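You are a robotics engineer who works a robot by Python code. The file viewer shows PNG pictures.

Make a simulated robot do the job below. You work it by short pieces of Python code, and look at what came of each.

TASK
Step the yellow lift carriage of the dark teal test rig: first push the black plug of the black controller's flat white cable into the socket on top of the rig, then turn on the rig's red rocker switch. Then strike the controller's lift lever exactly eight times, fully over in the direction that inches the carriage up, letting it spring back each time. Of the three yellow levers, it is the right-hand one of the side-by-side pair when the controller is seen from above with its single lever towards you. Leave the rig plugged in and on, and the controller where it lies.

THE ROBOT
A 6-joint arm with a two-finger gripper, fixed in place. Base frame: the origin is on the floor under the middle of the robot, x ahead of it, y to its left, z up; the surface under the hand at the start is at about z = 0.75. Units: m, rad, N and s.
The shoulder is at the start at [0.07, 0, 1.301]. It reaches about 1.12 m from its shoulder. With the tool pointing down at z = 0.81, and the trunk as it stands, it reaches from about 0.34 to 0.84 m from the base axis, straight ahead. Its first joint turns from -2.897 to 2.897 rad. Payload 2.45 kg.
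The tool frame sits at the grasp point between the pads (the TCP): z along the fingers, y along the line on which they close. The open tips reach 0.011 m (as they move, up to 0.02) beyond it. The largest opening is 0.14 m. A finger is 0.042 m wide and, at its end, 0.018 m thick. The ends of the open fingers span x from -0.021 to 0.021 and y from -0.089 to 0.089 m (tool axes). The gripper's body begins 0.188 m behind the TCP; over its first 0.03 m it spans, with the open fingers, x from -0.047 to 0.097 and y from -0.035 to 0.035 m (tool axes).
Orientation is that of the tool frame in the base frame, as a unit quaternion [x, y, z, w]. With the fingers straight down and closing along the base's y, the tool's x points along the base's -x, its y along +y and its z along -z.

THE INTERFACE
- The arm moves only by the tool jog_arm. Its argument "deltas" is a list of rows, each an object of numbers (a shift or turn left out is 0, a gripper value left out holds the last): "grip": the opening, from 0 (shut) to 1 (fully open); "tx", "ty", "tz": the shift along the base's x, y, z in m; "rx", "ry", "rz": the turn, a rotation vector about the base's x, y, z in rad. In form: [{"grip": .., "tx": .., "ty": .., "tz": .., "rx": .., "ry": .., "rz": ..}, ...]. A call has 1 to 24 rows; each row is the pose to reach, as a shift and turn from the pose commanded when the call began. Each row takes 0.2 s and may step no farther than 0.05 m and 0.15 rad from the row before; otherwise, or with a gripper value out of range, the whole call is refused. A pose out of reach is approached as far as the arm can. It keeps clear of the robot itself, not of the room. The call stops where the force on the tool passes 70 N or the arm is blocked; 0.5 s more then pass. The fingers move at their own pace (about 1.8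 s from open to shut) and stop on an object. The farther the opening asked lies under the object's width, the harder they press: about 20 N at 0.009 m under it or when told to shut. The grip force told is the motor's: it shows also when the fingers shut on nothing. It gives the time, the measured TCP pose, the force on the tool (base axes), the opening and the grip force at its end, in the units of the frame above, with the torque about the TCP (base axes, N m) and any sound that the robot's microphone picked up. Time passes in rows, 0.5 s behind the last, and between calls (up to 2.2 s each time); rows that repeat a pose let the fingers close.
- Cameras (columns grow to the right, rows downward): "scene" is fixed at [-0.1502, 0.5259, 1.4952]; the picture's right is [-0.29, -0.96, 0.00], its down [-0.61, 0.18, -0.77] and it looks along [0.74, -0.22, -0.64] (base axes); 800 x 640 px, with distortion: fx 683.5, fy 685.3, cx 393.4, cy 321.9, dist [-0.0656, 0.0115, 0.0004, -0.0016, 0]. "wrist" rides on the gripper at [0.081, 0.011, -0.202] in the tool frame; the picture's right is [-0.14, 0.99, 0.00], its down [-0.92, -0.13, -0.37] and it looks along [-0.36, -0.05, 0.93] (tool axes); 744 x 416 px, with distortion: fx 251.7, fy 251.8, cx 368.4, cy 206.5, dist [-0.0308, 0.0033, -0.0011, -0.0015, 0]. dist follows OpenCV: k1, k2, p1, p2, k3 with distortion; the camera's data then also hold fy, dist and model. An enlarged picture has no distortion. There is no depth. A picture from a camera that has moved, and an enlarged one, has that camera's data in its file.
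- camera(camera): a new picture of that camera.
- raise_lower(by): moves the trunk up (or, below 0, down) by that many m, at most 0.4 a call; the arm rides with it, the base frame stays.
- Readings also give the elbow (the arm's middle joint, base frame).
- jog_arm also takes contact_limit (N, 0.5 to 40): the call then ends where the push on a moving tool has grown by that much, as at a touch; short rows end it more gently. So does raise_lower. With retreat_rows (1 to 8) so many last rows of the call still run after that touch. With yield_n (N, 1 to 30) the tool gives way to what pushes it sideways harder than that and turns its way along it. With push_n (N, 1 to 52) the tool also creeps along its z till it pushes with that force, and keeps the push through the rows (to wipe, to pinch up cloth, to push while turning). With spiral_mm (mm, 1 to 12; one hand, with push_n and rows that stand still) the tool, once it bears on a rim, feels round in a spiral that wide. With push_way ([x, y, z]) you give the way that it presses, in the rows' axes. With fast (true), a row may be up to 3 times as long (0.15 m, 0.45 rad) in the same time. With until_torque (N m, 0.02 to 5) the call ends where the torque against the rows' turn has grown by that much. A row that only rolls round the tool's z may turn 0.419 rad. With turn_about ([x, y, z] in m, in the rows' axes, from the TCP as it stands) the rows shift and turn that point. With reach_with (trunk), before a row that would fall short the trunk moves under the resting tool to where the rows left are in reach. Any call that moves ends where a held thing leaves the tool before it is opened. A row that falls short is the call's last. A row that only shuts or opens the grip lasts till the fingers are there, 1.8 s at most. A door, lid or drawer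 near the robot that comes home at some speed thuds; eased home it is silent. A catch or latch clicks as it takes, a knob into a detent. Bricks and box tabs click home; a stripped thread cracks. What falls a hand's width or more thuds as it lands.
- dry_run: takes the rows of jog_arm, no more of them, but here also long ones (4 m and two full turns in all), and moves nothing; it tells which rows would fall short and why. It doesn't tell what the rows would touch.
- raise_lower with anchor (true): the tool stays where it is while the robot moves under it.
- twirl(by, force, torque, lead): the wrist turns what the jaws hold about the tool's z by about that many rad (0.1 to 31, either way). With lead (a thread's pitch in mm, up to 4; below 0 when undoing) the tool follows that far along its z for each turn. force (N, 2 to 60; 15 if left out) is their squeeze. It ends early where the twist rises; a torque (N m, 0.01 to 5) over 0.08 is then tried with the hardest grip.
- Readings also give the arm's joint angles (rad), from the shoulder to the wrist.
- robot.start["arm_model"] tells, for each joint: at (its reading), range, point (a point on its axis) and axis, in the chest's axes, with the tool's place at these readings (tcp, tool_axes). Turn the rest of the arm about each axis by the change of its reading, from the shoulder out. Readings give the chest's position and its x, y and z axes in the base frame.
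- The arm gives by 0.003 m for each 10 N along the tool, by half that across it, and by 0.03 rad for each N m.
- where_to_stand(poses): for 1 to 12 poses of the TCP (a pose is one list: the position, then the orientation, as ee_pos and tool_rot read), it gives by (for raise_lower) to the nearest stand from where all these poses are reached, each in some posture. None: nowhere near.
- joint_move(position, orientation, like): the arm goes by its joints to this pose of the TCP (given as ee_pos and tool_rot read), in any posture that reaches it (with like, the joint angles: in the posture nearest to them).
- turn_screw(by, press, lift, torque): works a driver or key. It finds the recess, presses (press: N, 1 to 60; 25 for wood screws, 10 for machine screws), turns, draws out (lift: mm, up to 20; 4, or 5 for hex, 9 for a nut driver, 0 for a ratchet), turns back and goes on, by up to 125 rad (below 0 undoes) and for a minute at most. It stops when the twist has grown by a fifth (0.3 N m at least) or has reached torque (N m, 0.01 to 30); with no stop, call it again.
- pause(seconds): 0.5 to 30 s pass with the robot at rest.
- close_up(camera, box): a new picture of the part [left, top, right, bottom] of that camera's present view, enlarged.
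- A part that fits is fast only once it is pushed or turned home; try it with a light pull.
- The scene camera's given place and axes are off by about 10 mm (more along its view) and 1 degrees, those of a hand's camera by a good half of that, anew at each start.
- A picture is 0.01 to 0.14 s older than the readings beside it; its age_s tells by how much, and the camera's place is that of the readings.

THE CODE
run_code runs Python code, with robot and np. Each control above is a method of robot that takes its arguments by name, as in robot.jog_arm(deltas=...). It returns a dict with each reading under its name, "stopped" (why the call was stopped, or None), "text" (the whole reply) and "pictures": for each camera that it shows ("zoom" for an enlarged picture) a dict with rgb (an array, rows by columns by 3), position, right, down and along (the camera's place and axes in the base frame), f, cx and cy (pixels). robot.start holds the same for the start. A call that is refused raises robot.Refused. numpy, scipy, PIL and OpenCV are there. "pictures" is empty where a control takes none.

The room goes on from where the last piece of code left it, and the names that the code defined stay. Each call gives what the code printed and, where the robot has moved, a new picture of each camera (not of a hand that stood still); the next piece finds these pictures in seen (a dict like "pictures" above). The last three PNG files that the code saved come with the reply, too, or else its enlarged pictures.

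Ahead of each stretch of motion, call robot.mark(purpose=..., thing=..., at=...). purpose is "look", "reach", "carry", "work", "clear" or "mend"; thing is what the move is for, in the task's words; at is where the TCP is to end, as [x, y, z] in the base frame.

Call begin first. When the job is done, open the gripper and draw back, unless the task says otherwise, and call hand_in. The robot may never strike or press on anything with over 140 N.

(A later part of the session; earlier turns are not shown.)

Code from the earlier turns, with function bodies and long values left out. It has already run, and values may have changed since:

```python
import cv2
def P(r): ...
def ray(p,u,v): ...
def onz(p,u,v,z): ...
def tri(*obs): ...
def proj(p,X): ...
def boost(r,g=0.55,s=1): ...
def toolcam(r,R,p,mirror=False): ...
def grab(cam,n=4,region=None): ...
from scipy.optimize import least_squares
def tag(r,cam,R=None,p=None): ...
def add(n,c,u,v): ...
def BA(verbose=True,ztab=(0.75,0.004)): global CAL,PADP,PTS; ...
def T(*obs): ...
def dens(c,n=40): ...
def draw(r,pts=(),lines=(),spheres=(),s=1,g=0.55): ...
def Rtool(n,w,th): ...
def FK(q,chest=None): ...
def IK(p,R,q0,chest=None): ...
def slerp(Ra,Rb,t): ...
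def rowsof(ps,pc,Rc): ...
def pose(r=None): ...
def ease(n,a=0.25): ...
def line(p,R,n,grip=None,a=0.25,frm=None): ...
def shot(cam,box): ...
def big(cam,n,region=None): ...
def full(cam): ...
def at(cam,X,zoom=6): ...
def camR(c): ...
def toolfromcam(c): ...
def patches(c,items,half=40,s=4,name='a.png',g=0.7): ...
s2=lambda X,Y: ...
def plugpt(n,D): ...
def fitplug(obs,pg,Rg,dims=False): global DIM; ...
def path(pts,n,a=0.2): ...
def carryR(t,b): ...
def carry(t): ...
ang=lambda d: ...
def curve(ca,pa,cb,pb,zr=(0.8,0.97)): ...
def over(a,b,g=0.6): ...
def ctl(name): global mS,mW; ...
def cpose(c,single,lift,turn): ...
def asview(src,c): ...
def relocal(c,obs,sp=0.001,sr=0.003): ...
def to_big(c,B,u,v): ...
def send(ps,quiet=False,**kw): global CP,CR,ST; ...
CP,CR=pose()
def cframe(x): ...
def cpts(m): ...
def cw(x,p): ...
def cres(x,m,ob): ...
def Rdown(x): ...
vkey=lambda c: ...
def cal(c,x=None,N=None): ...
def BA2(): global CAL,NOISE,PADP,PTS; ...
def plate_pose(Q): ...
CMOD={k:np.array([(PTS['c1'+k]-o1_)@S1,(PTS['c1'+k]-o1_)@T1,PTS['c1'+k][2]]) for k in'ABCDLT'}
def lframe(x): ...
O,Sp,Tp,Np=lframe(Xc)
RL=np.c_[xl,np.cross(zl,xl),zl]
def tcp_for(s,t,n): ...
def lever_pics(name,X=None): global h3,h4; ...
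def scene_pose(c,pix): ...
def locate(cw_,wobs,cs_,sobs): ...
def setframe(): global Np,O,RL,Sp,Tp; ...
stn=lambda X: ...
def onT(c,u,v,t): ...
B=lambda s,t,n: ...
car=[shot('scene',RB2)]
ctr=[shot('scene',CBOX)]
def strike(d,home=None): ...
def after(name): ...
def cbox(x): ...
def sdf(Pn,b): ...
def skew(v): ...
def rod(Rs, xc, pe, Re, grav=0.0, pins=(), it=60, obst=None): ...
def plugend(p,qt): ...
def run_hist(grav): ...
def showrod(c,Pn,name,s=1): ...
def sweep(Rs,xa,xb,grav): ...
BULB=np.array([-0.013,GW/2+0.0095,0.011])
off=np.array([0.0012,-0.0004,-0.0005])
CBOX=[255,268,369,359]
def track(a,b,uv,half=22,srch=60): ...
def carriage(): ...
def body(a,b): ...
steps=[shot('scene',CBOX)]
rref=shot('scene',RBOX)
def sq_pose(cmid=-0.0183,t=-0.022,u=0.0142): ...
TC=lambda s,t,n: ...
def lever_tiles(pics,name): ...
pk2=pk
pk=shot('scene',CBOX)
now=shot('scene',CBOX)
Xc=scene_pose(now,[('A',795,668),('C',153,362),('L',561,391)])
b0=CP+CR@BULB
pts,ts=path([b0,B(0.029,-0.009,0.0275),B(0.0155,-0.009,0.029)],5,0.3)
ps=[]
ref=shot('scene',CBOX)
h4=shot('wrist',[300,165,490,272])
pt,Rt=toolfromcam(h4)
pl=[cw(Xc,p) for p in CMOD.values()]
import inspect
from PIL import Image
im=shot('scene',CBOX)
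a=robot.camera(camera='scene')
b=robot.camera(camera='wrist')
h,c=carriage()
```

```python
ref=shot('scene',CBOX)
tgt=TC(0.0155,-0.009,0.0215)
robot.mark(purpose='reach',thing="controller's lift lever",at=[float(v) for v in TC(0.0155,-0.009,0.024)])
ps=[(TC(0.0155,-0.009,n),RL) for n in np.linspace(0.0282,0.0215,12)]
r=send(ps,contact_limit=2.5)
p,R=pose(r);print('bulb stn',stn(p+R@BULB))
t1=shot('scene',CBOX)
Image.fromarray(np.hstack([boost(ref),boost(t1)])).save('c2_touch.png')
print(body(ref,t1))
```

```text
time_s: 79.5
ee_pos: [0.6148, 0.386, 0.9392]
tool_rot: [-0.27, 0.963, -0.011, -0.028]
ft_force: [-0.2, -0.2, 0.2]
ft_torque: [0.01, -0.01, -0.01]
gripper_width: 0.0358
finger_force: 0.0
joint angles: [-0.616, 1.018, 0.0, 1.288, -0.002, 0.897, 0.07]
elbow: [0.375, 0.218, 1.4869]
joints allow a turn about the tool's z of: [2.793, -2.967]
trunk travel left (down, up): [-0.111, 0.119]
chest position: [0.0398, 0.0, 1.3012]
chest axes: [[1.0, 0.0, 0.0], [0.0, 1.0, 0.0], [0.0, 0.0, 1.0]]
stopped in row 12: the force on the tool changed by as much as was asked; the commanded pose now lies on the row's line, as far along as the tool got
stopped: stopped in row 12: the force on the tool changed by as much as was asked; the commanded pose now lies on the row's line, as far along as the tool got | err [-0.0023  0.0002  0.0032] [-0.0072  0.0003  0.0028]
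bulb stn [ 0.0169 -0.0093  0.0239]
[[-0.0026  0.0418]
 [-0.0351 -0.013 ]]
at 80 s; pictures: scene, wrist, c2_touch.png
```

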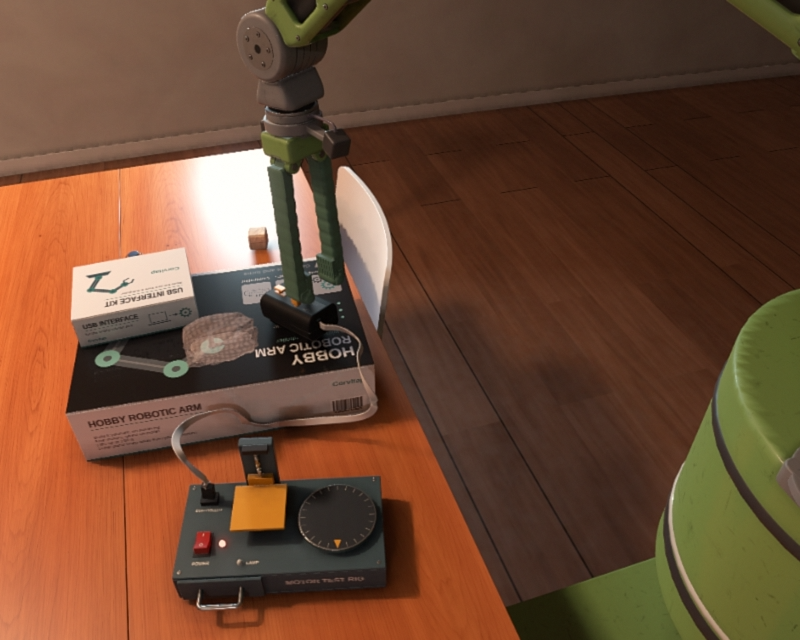

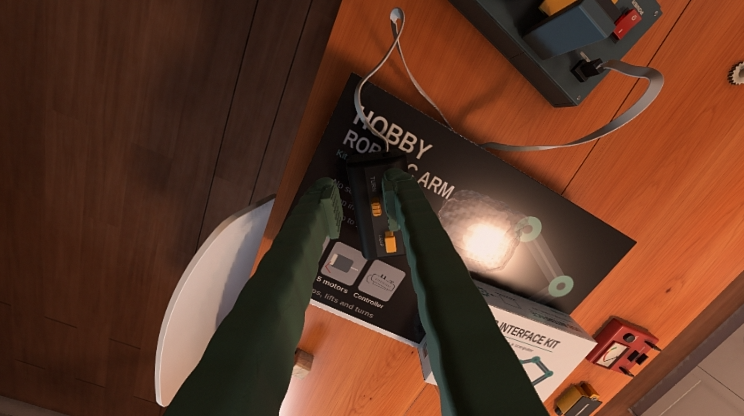

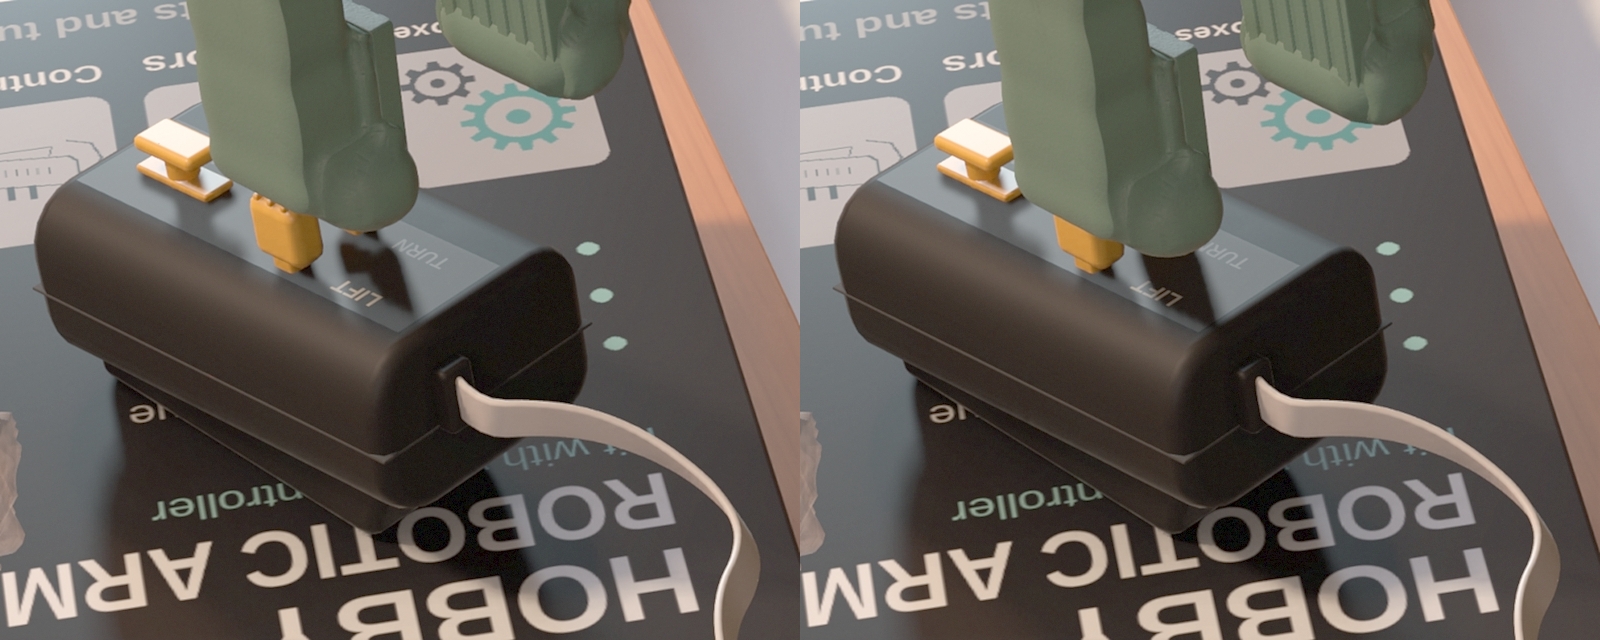

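```python
CP,CR=TC(0.0155,-0.009,0.0244),RL.copy()
s0,t0,n0=0.0155,-0.009,0.0244
robot.mark(purpose='work',thing="controller's lift lever",at=[float(v) for v in TC(s0-0.011,t0,n0-0.0014)])
r1=send([(TC(s0,t0,n0-0.0014),RL),(TC(s0-0.004,t0,n0-0.0014),RL),(TC(s0-0.011,t0,n0-0.0014),RL)],quiet=True)
pk4=shot('scene',CBOX)
r2=send([(TC(s0-0.011,t0,n0+0.004),RL),(TC(s0-0.005,t0,n0+0.0045),RL),(TC(s0,t0,n0+0.004),RL)],quiet=True)
for r in(r1,r2):
    p,R=pose(r);F=np.array(r['ft_force']);print('bulb',stn(p+R@BULB),'F stn',F@Sp,F@Tp,F@Np,r['stopped'],[l for l in r['text'].split('\n') if 'heard' in l or 'time' in l])
af4=shot('scene',CBOX)
Image.fromarray(np.hstack([boost(pk4),boost(af4)])).save('c2_s4.png')
print(body(ref,pk4),body(ref,af4))
h,c=carriage();print('carriage',h)
```

```text
bulb [ 0.0051 -0.009   0.0248] F stn 0.916363961640548 -0.4299450765893188 5.432809983877869 None ['time_s: 80.4', 'heard: thud']
bulb [ 0.016  -0.0074  0.0262] F stn -0.14478409404222845 -0.11935257165514732 0.41808196535090353 None ['time_s: 81.3']
[[-0.3622 -0.3453]
 [ 0.0507 -0.0335]] [[-0.4918  0.3002]
 [-0.6593 -0.2334]]
carriage 25.71006571268604
at 82 s; pictures: scene, wrist, c2_s4.png
```

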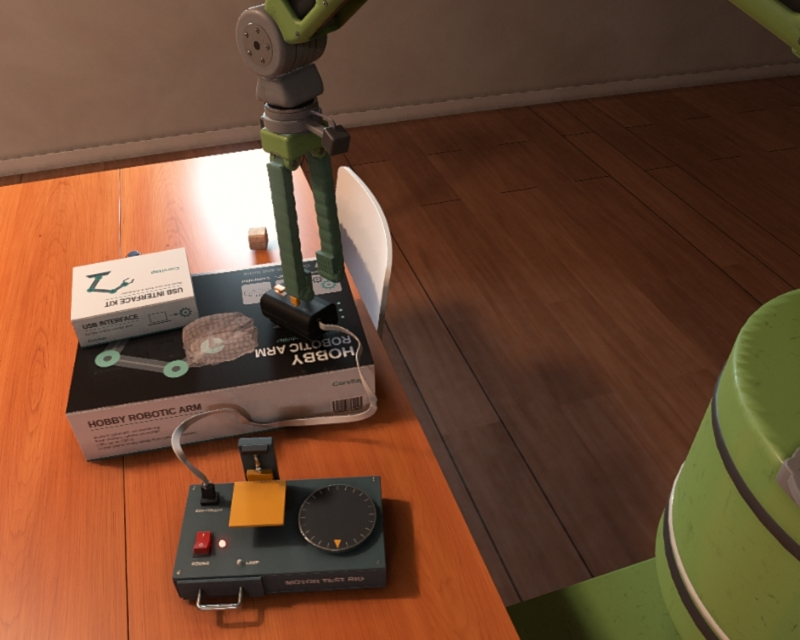

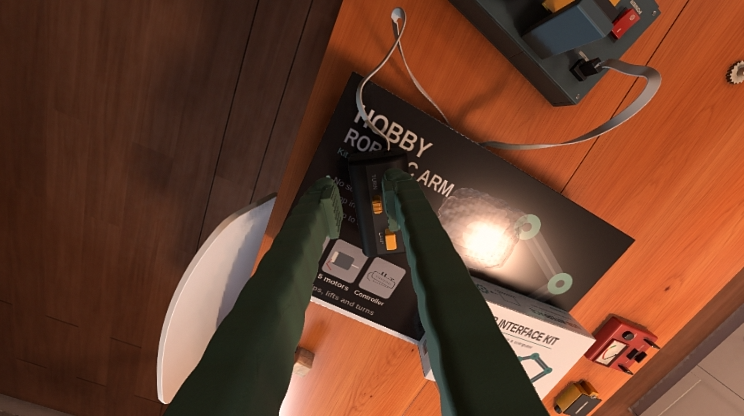

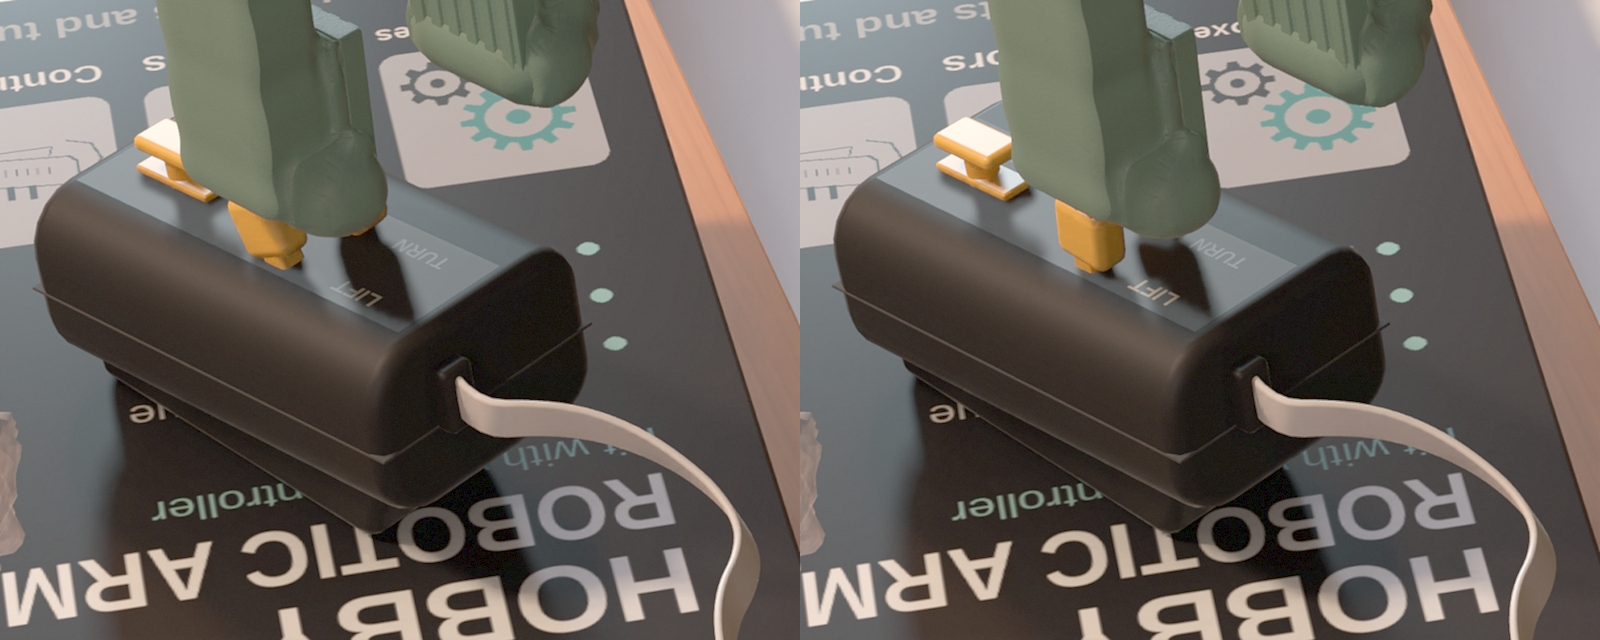

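```python
def crop(r,box,s=6,g=0.7):
    a=boost(r,g)[box[1]:box[3],box[0]:box[2]]
    return cv2.resize(a,None,fx=s,fy=s,interpolation=cv2.INTER_CUBIC)
bx=[215,175,345,290]
Image.fromarray(np.hstack([crop(ref,bx,5),crop(pk4,bx,5),crop(af4,bx,5)])).save('c2_lv.png')
cc=cal(ref)
for n in (0,0.004,0.008,0.016):
    print(n,[ (proj(cc,O+Sp*s+Tp*(-0.0128)+Np*n)-bx[:2])*5 for s in (0.0058,0.02)])
```

```text
0 [array([198.4079, 430.1401]), array([434.2734, 542.9685])]
0.004 [array([181.7315, 347.9404]), array([418.0259, 460.3417])]
0.008 [array([164.9747, 265.3452]), array([401.6995, 377.3138])]
0.016 [array([131.2181,  98.9564]), array([368.8079, 210.0431])]
at 82 s; pictures: c2_lv.png
```

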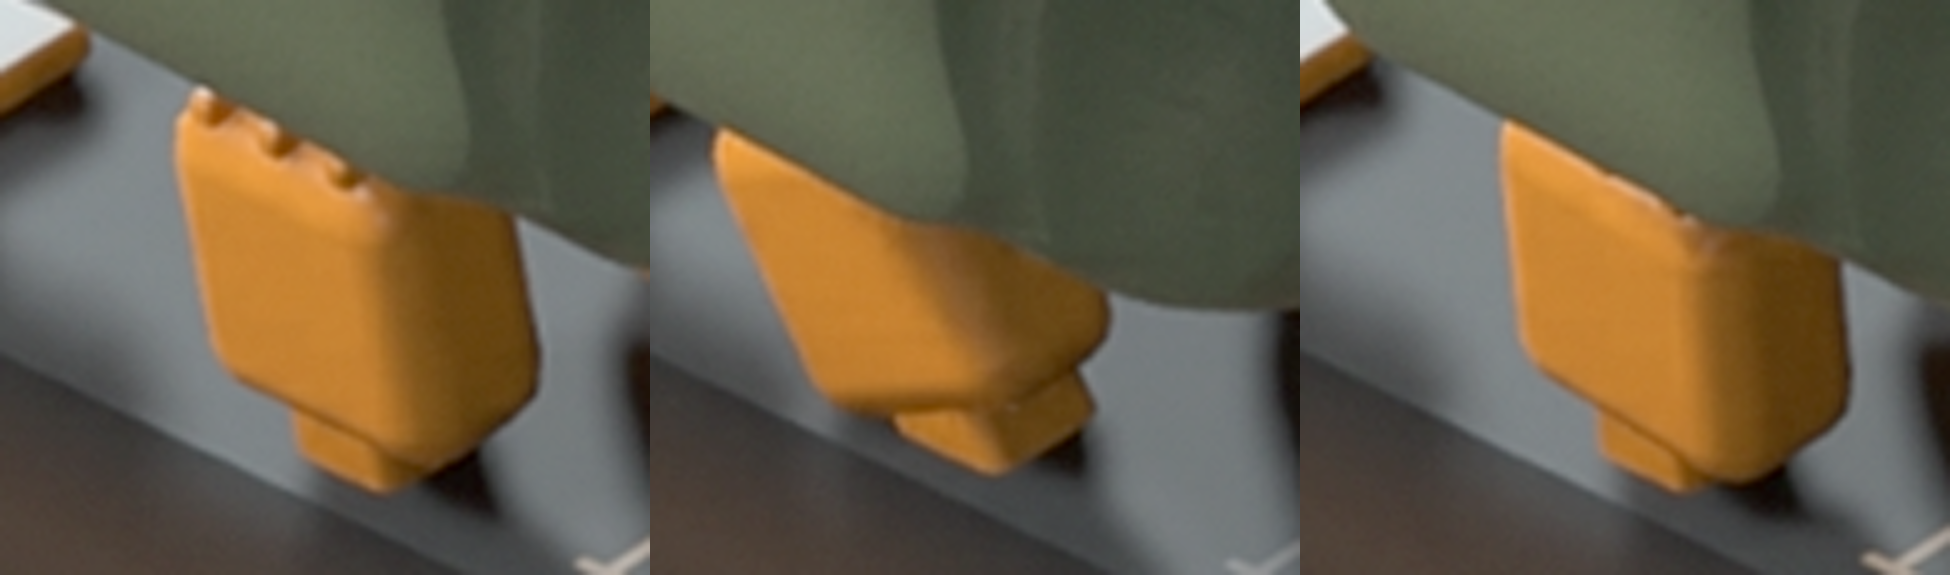

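```python
h,c=carriage();print('carriage',h)
print(type(steps),len(steps),[type(s) for s in steps])
def getpic(x):
    if isinstance(x,dict) and 'rgb' in x: return x
    if isinstance(x,(list,tuple)):
        for y in x:
            q=getpic(y)
            if q is not None: return q
    return None
pics=[getpic(s) for s in steps]+[pk2]
print([ (p['rgb'].shape,p.get('age_s')) for p in pics])
W=np.hstack([boost(p) for p in pics])
Image.fromarray(W).save('c2_old.png')
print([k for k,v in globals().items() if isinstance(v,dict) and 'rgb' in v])
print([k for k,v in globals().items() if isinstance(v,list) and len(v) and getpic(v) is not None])
```

```text
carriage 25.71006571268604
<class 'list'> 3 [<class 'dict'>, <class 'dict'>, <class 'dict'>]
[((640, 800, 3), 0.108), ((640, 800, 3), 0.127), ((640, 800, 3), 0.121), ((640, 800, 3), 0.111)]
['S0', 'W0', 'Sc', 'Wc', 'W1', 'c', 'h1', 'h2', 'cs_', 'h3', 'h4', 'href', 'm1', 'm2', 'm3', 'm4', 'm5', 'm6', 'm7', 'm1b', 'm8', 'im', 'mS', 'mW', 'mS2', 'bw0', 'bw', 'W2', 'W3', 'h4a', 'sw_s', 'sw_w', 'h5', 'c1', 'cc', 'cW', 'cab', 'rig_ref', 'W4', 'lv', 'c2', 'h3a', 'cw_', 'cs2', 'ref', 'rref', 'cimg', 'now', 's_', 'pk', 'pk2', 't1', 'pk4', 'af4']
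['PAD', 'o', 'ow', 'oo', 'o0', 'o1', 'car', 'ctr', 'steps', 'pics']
at 82 s; pictures: none, as the robot has not moved
```

```python
W=np.vstack([np.hstack([boost(p) for p in pics[:2]]),np.hstack([boost(p) for p in pics[2:]])])
Image.fromarray(W).save('c2_old2.png')
W=np.hstack([boost(pk),boost(ctr[0]) if isinstance(ctr[0],dict) else boost(pk)])
Image.fromarray(W).save('c2_old3.png');print(len(ctr),len(car))
```

```text
2 2
at 82 s; pictures: c2_old2.png, c2_old3.png
```

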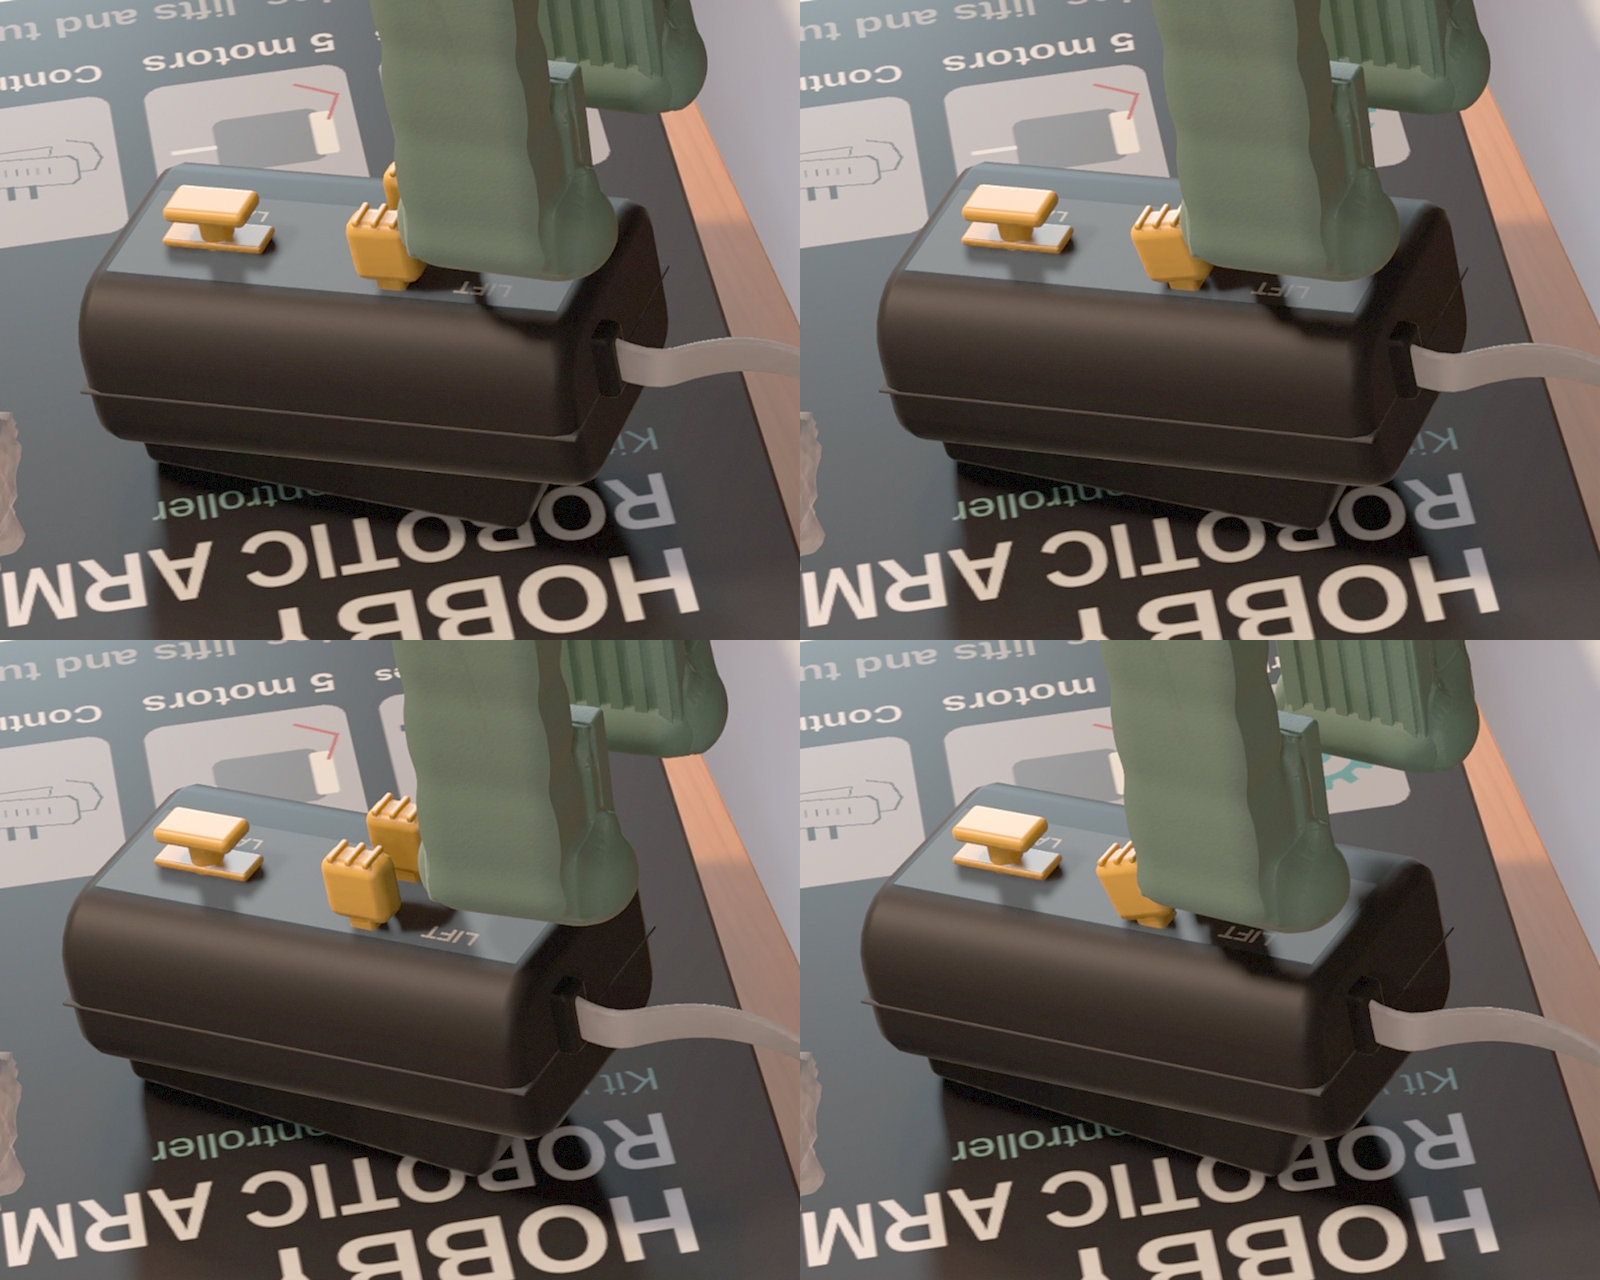

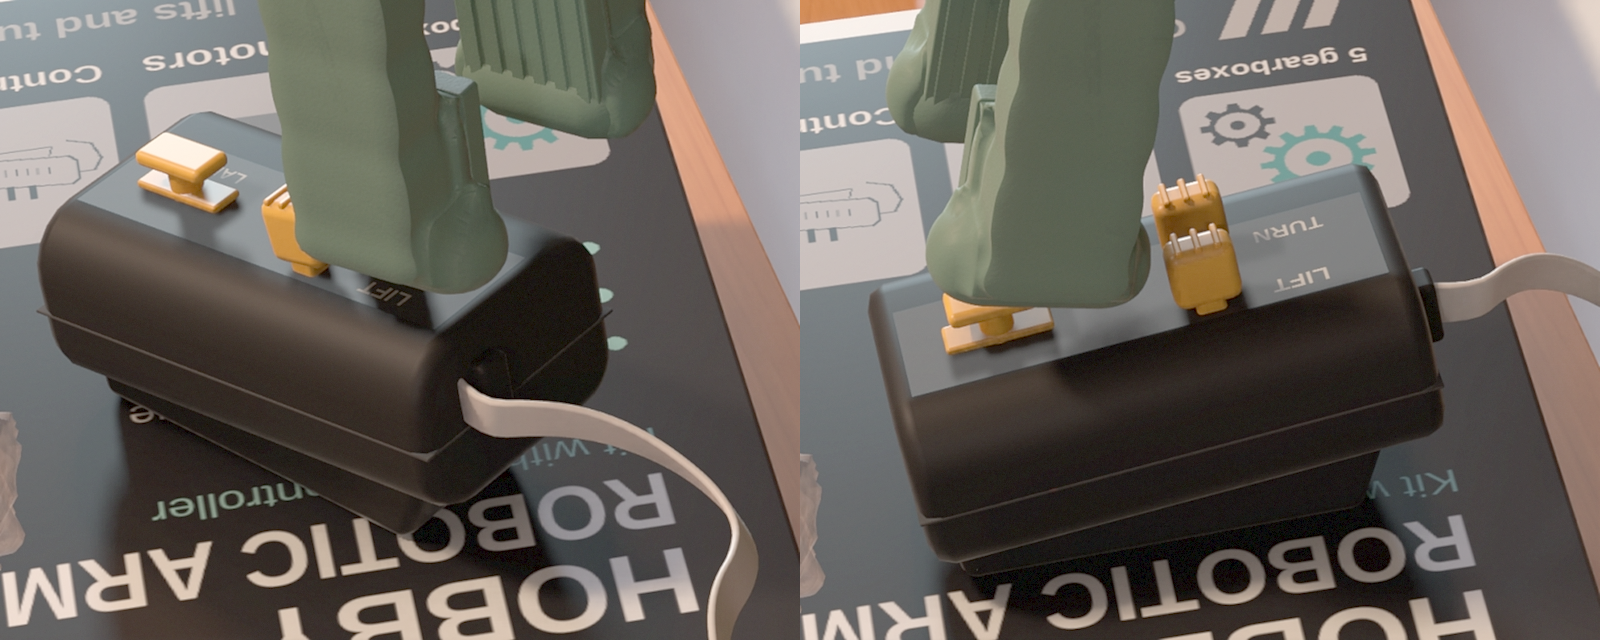

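```python
def leftedge(r,u0,u1,v0,v1):
    a=r['rgb'].astype(float);y=(a[...,0]-a[...,2])
    pts=[]
    for v in range(v0,v1):
        row=y[v,u0:u1];th=0.5*(np.median(row[:3])+np.percentile(row,90))
        i=np.argmax(row>th)
        if i>0: pts.append((v,u0+i-1+(th-row[i-1])/(row[i]-row[i-1])))
    pts=np.array(pts);k=np.polyfit(pts[:,0],pts[:,1],1);return k[0],np.std(pts[:,1]-np.polyval(k,pts[:,0]))
def ang(r,x,slope):
    o,S_,T_,N_=lframe(x);c_=cal(r);X=o+S_*0.0058-T_*0.0128+N_*0.008
    dn=proj(c_,X+N_*0.001)-proj(c_,X);ds=proj(c_,X+S_*0.001)-proj(c_,X)
    # (dn - t ds).u/(dn - t ds).v = slope
    return np.arctan((dn[0]-slope*dn[1])/(ds[0]-slope*ds[1]))
def pose2(r,A,C):
    c_=cal(r);Q={'A':onz(c_,*A,CMOD['A'][2]),'C':onz(c_,*C,CMOD['C'][2])}
    return least_squares(lambda x:np.concatenate([(cw(x,CMOD[k])-Q[k])[:2] for k in Q]),Xc).x
x01=pose2(pics[0],(556,311),(103,270));x2=pose2(pics[2],(513,323),(96,244))
print(np.degrees(x01[2]),np.degrees(x2[2]))
for nm,r,x,b in [('s0',pics[0],x01,(335,375,236,266)),('s1',pics[1],x01,(320,360,238,268)),('rest',pics[2],x2,(310,350,230,260)),('pk2',pk2,x2,(285,330,230,258)),('ref',ref,Xc,(240,280,208,240)),('pk4',pk4,Xc,(222,262,212,244)),('af4',af4,Xc,(243,280,208,240))]:
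    sl,sd=leftedge(r,*b);print(nm,round(sl,3),round(sd,2),'angle',round(ang(r,x,sl),3))
```

```text
-123.61556971576091 -131.56675204809858
s0 0.259 0.03 angle 0.027
s1 0.435 0.06 angle 0.185
rest 0.212 0.04 angle -0.01
pk2 0.498 0.26 angle 0.281
ref 0.192 0.05 angle -0.015
pk4 0.471 0.04 angle 0.407
af4 0.105 0.05 angle -0.128
at 82 s; pictures: none, as the robot has not moved
```

```python
import linecache
nw=shot('scene',CBOX)
sl,sd=leftedge(nw,243,280,208,240);print('now',ang(nw,Xc,sl)+0.012)
x3=pose2(pk,(437,331),(78,186));print(np.degrees(x3[2]))
sl,sd=leftedge(pk,252,290,218,248);print('pk3',sl,sd,ang(pk,x3,sl)+0.012)
Xk=Xc.copy();Xc=x01;setframe();print('body s0->s1',body(pics[0],pics[1]));Xc=Xk;setframe()
hw=shot('wrist',[300,150,490,257]);pt,Rt=toolfromcam(hw);print(stn(pt+Rt@BULB))
Image.fromarray(draw(nw,spheres=[(pt+Rt@BULB,0.008),(pt+Rt@(BULB*[-1,1,1]),0.008)],s=2)).save('c2_nw.png')
Image.fromarray(boost(hw,0.55,2)).save('c2_nww.png')
print(r1['text']);print(r2['text'])
print(pk4.get('age_s'),af4.get('age_s'),[k for k in pk4.keys()])
```

```text
now -0.012256297659198358
-145.01966339719283
pk3 0.3105853158218231 0.0471243017666749 0.14854308955001802
body s0->s1 [[-0.2006  0.0959]
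 [-0.3811 -0.6075]]
[ 0.0144 -0.0062  0.0269]
time_s: 80.4
ee_pos: [0.6252, 0.3918, 0.9387]
tool_rot: [-0.27, 0.962, -0.009, -0.029]
ft_force: [-0.5, 0.2, 5.5]
ft_torque: [0.12, 0.11, 0.02]
gripper_width: 0.0358
finger_force: 0.4
joint angles: [-0.613, 1.042, 0.0, 1.234, 0.003, 0.927, 0.063]
elbow: [0.3804, 0.2179, 1.4766]
joints allow a turn about the tool's z of: [2.793, -2.967]
trunk travel left (down, up): [-0.111, 0.119]
chest position: [0.0395, -0.0001, 1.3012]
chest axes: [[1.0, 0.0, 0.0002], [0.0, 1.0, 0.0001], [-0.0002, -0.0001, 1.0]]
heard: thud
time_s: 81.3
ee_pos: [0.6168, 0.385, 0.9414]
tool_rot: [-0.27, 0.962, -0.011, -0.027]
ft_force: [0.1, 0.2, 0.4]
ft_torque: [0.01, 0.0, -0.02]
gripper_width: 0.0358
finger_force: 0.0
joint angles: [-0.614, 1.012, 0.0, 1.286, -0.002, 0.901, 0.07]
elbow: [0.376, 0.217, 1.4878]
joints allow a turn about the tool's z of: [2.793, -2.967]
trunk travel left (down, up): [-0.111, 0.119]
chest position: [0.0398, -0.0001, 1.3012]
chest axes: [[1.0, 0.0, 0.0], [0.0, 1.0, 0.0001], [0.0, -0.0001, 1.0]]
0.113 0.127 ['position', 'right', 'down', 'along', 'f', 'cx', 'cy', 'age_s', 'rgb', 'cam', 'R', 'p']
at 82 s; pictures: c2_nw.png, c2_nww.png
```

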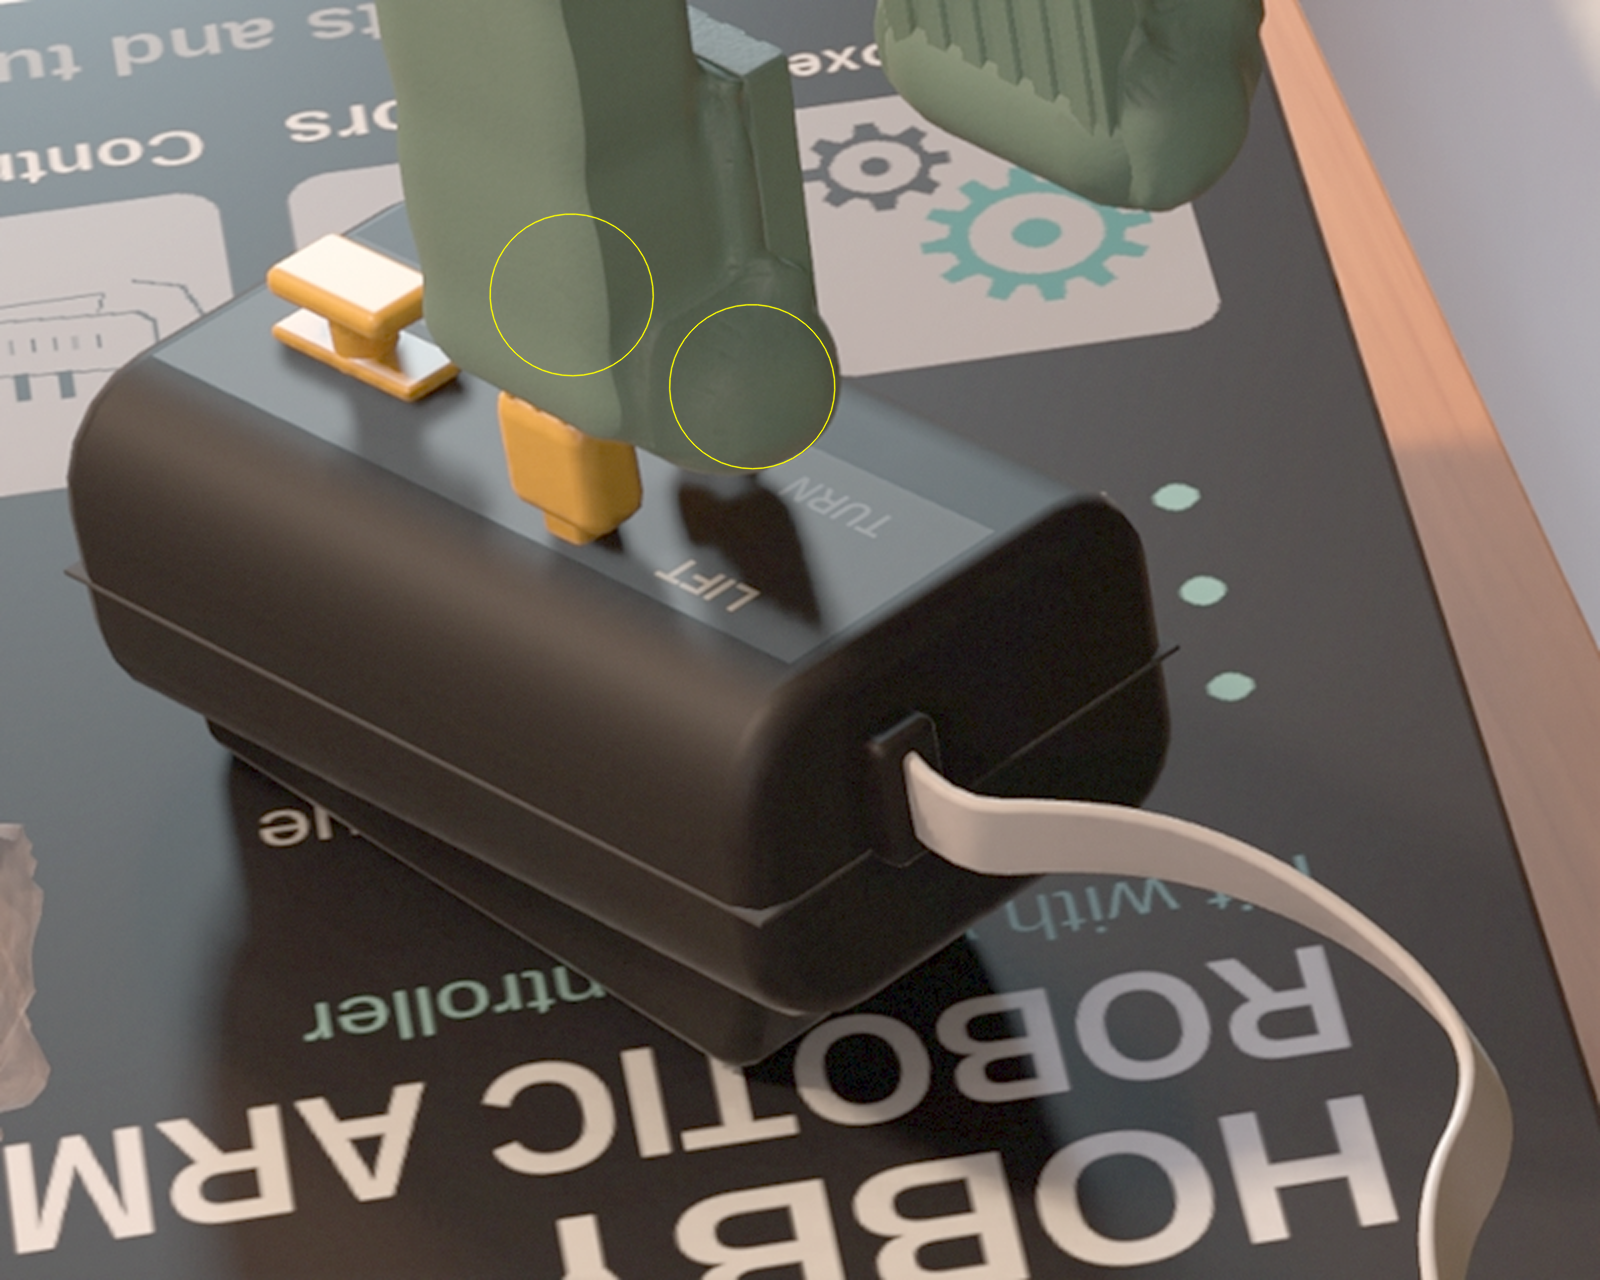

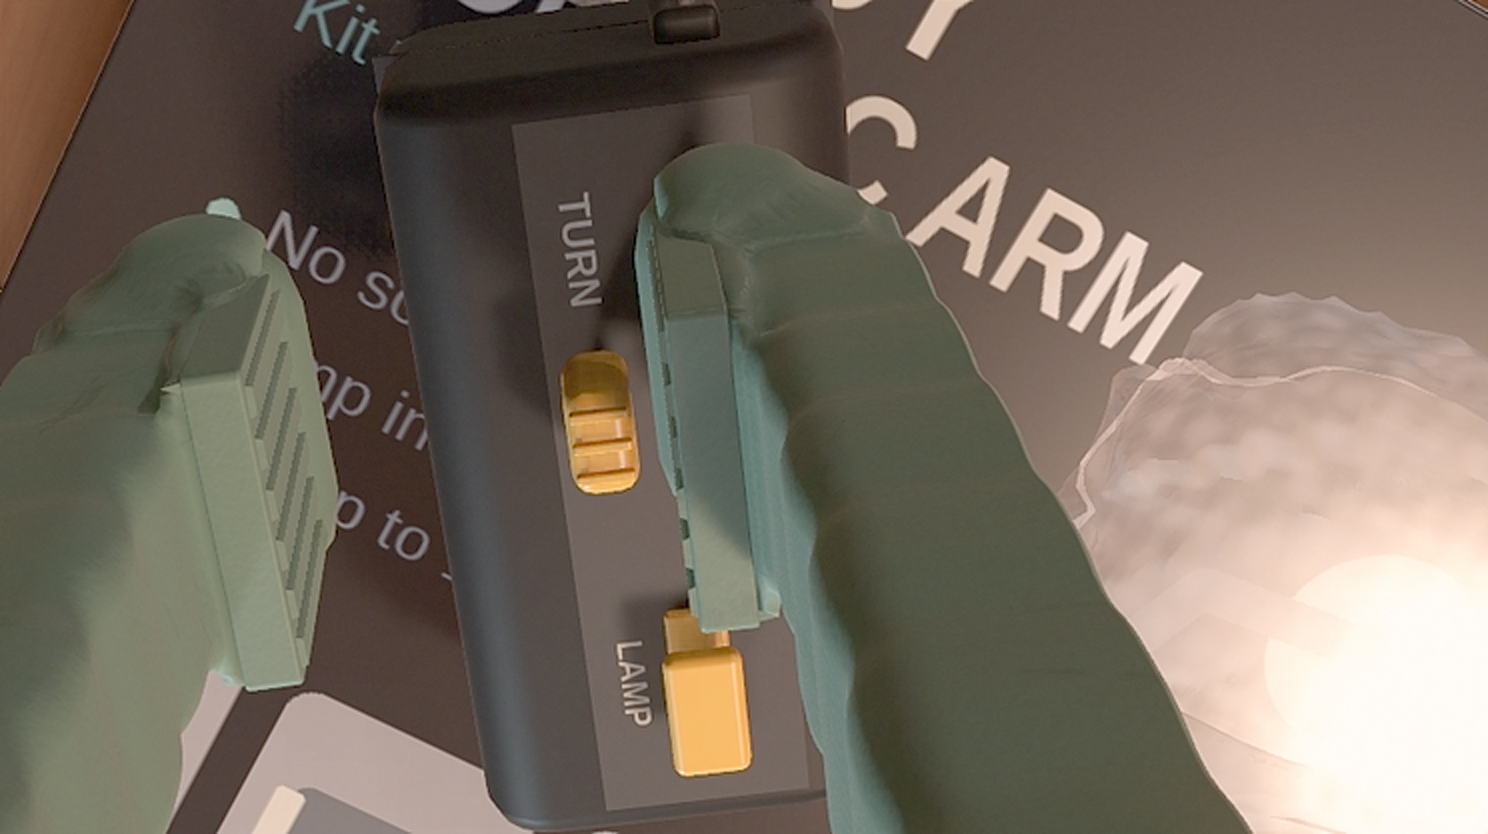

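```python
t0=-0.0095;nd=n0-0.0013
def lev(r):
    best=None
    for b in[(225,280,212,238)]:
        sl,sd=leftedge(r,*b)
    return round(ang(r,Xc,sl)+0.015,3),round(sd,2)
def rep(r):
    F=np.array(r['ft_force']);return 't %.1f F s %.1f t %.1f n %.1f %s %s'%(r['time_s'],F@Sp,F@Tp,F@Np,r.get('heard'),r['stopped'])
ref5=shot('scene',CBOX);h0=carriage()[0]
robot.mark(purpose='work',thing="controller's lift lever",at=[float(v) for v in TC(s0-0.011,t0,nd)])
ra=send([(TC(s0,t0,n0+0.0005),RL),(TC(s0,t0,nd),RL),(TC(s0-0.0042,t0,nd),RL)],quiet=True)
pa=shot('scene',CBOX);ha=carriage()[0]
rb=send([(TC(s0-0.0112,t0,nd),RL),(TC(s0-0.0108,t0,nd),RL),(TC(s0-0.0035,t0,nd),RL)],quiet=True)
hb=carriage()[0];pb=shot('scene',CBOX)
rc=send([(TC(s0-0.001,t0,n0+0.001),RL),(TC(s0,t0,n0+0.004),RL)],quiet=True)
pc=shot('scene',CBOX);hc=carriage()[0]
for r,p_,h in((ra,pa,ha),(rb,pb,hb),(rc,pc,hc)): print(rep(r),'lever',lev(p_),'car',round(h,2),'body',body(ref5,p_).ravel().round(2))
Image.fromarray(np.hstack([crop(q,bx,5) for q in(pa,pb,pc)])).save('c2_s5.png')
```

```text
t 82.7 F s 0.9 t 0.5 n 4.3 None None lever (np.float64(0.175), np.float64(0.06)) car 25.71 body [-0.11 -0.34  0.08 -0.36]
t 83.8 F s 0.6 t 0.2 n 2.8 thud None lever (np.float64(0.14), np.float64(0.05)) car 36.37 body [-0.09 -0.23 -0.01 -0.47]
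t 84.5 F s -0.1 t 0.0 n -0.7 None None lever (np.float64(0.003), np.float64(0.05)) car 36.37 body [-0.03 -0.07 -0.02 -0.15]
at 84 s; pictures: scene, wrist, c2_s5.png
```

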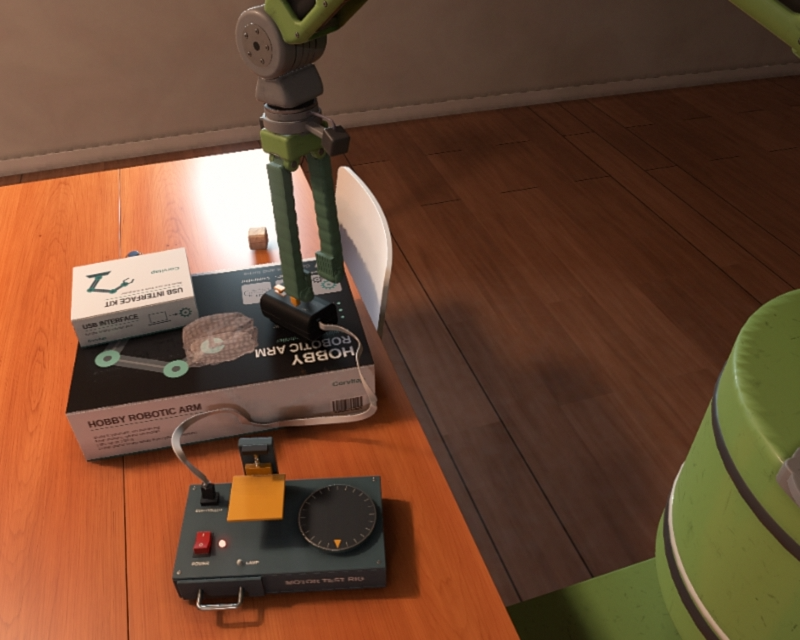

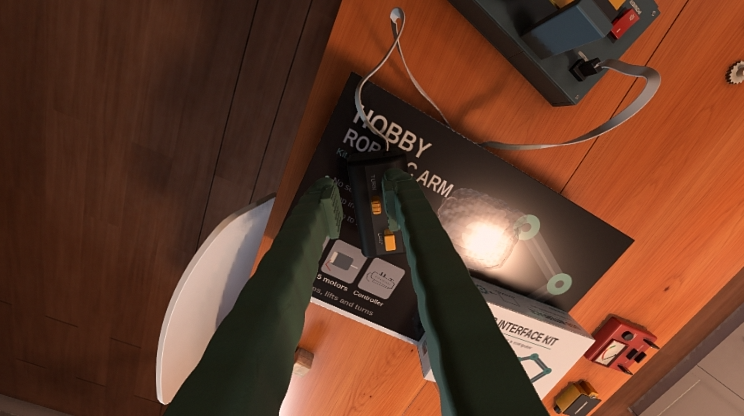

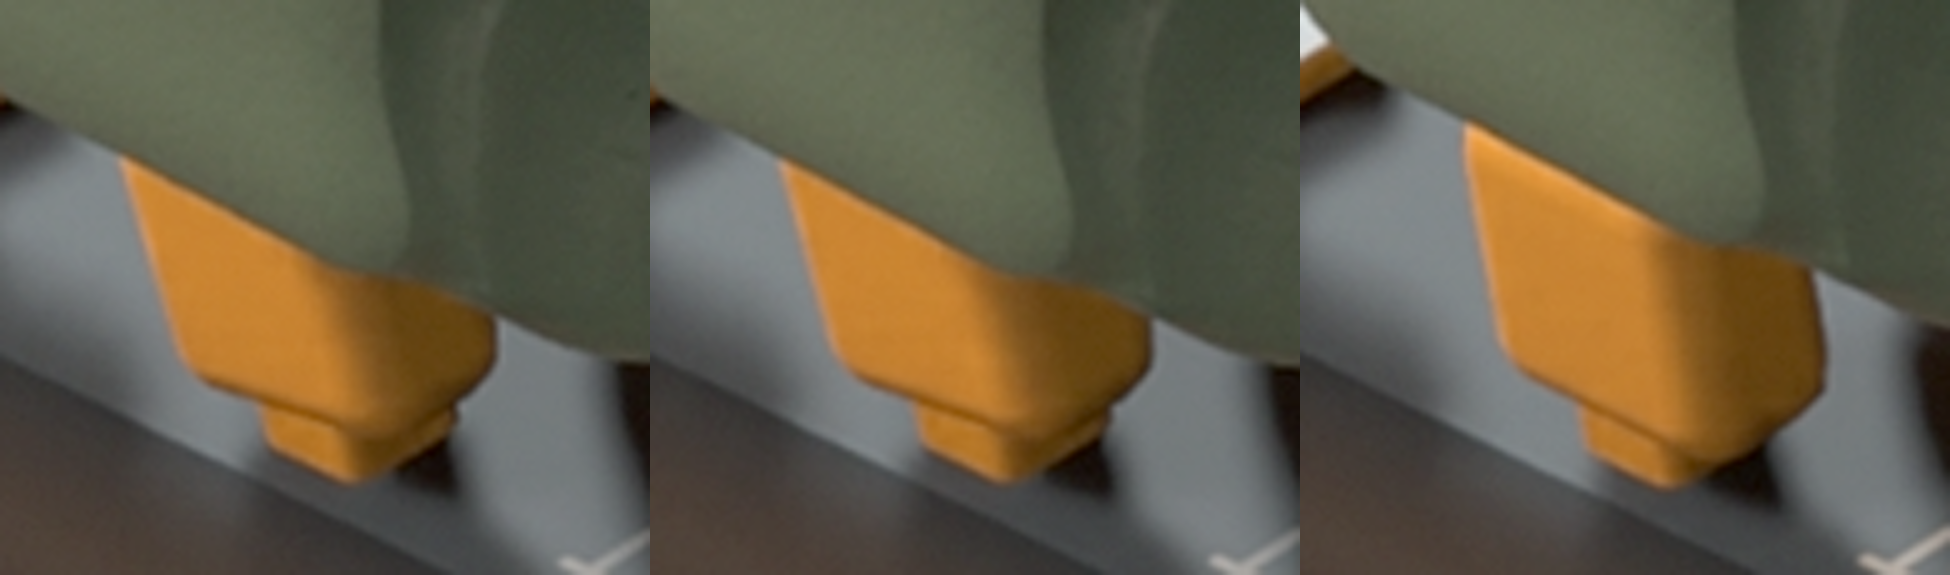

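```python
z=shot('scene',[205,425,315,513])
Image.fromarray(np.hstack([boost(z,0.6),boost(rref,0.6)])).save('c2_top.png')
print('af4 vs nw',body(af4,nw).ravel().round(2),' ref vs nw',body(ref,nw).ravel().round(2))
for b in[(285,330,226,252),(285,330,228,250),(285,330,230,254)]:
    sl,sd=leftedge(pk2,*b);print('pk2',round(ang(pk2,x2,sl)+0.010,3),round(sd,2))
Image.fromarray(np.hstack([crop(pics[2],[280,190,410,305],5),crop(pk2,[280,190,410,305],5),crop(pics[1],[310,190,440,305],5)])).save('c2_lv2.png')
print(PTS.keys())
```

```text
af4 vs nw [ 0.02 -0.    0.01 -0.02]  ref vs nw [-0.49  0.3  -0.66 -0.23]
pk2 0.2 0.8
pk2 0.232 0.48
pk2 0.283 0.27
dict_keys(['sc_sock', 'sc_pow', 'sc_df', 'sc_db', 'bt_fr', 'bt_fl', 'bt_br', 'bt_circ', 'bt_gear', 'tb_fr', 'tb_fl', 'tb_k1', 'tb_k2', 'ub_fl', 'ub_fr', 'ub_br', 'x_tri', 'pl_a', 'pl_b', 'p_nR', 'p_nL', 'p_sR', 'p_sL', 'p_bR', 'p_bL', 'sk0', 'sk1', 'sk2', 'sk3', 'sk4', 'sk5', 'sk6', 'sk7', 'c1A', 'c1B', 'c1C', 'c1D', 'c1L', 'c1T', 'c0A', 'c0B', 'c0C', 'c0L', 'c0T'])
at 84 s; pictures: c2_top.png, c2_lv2.png
```

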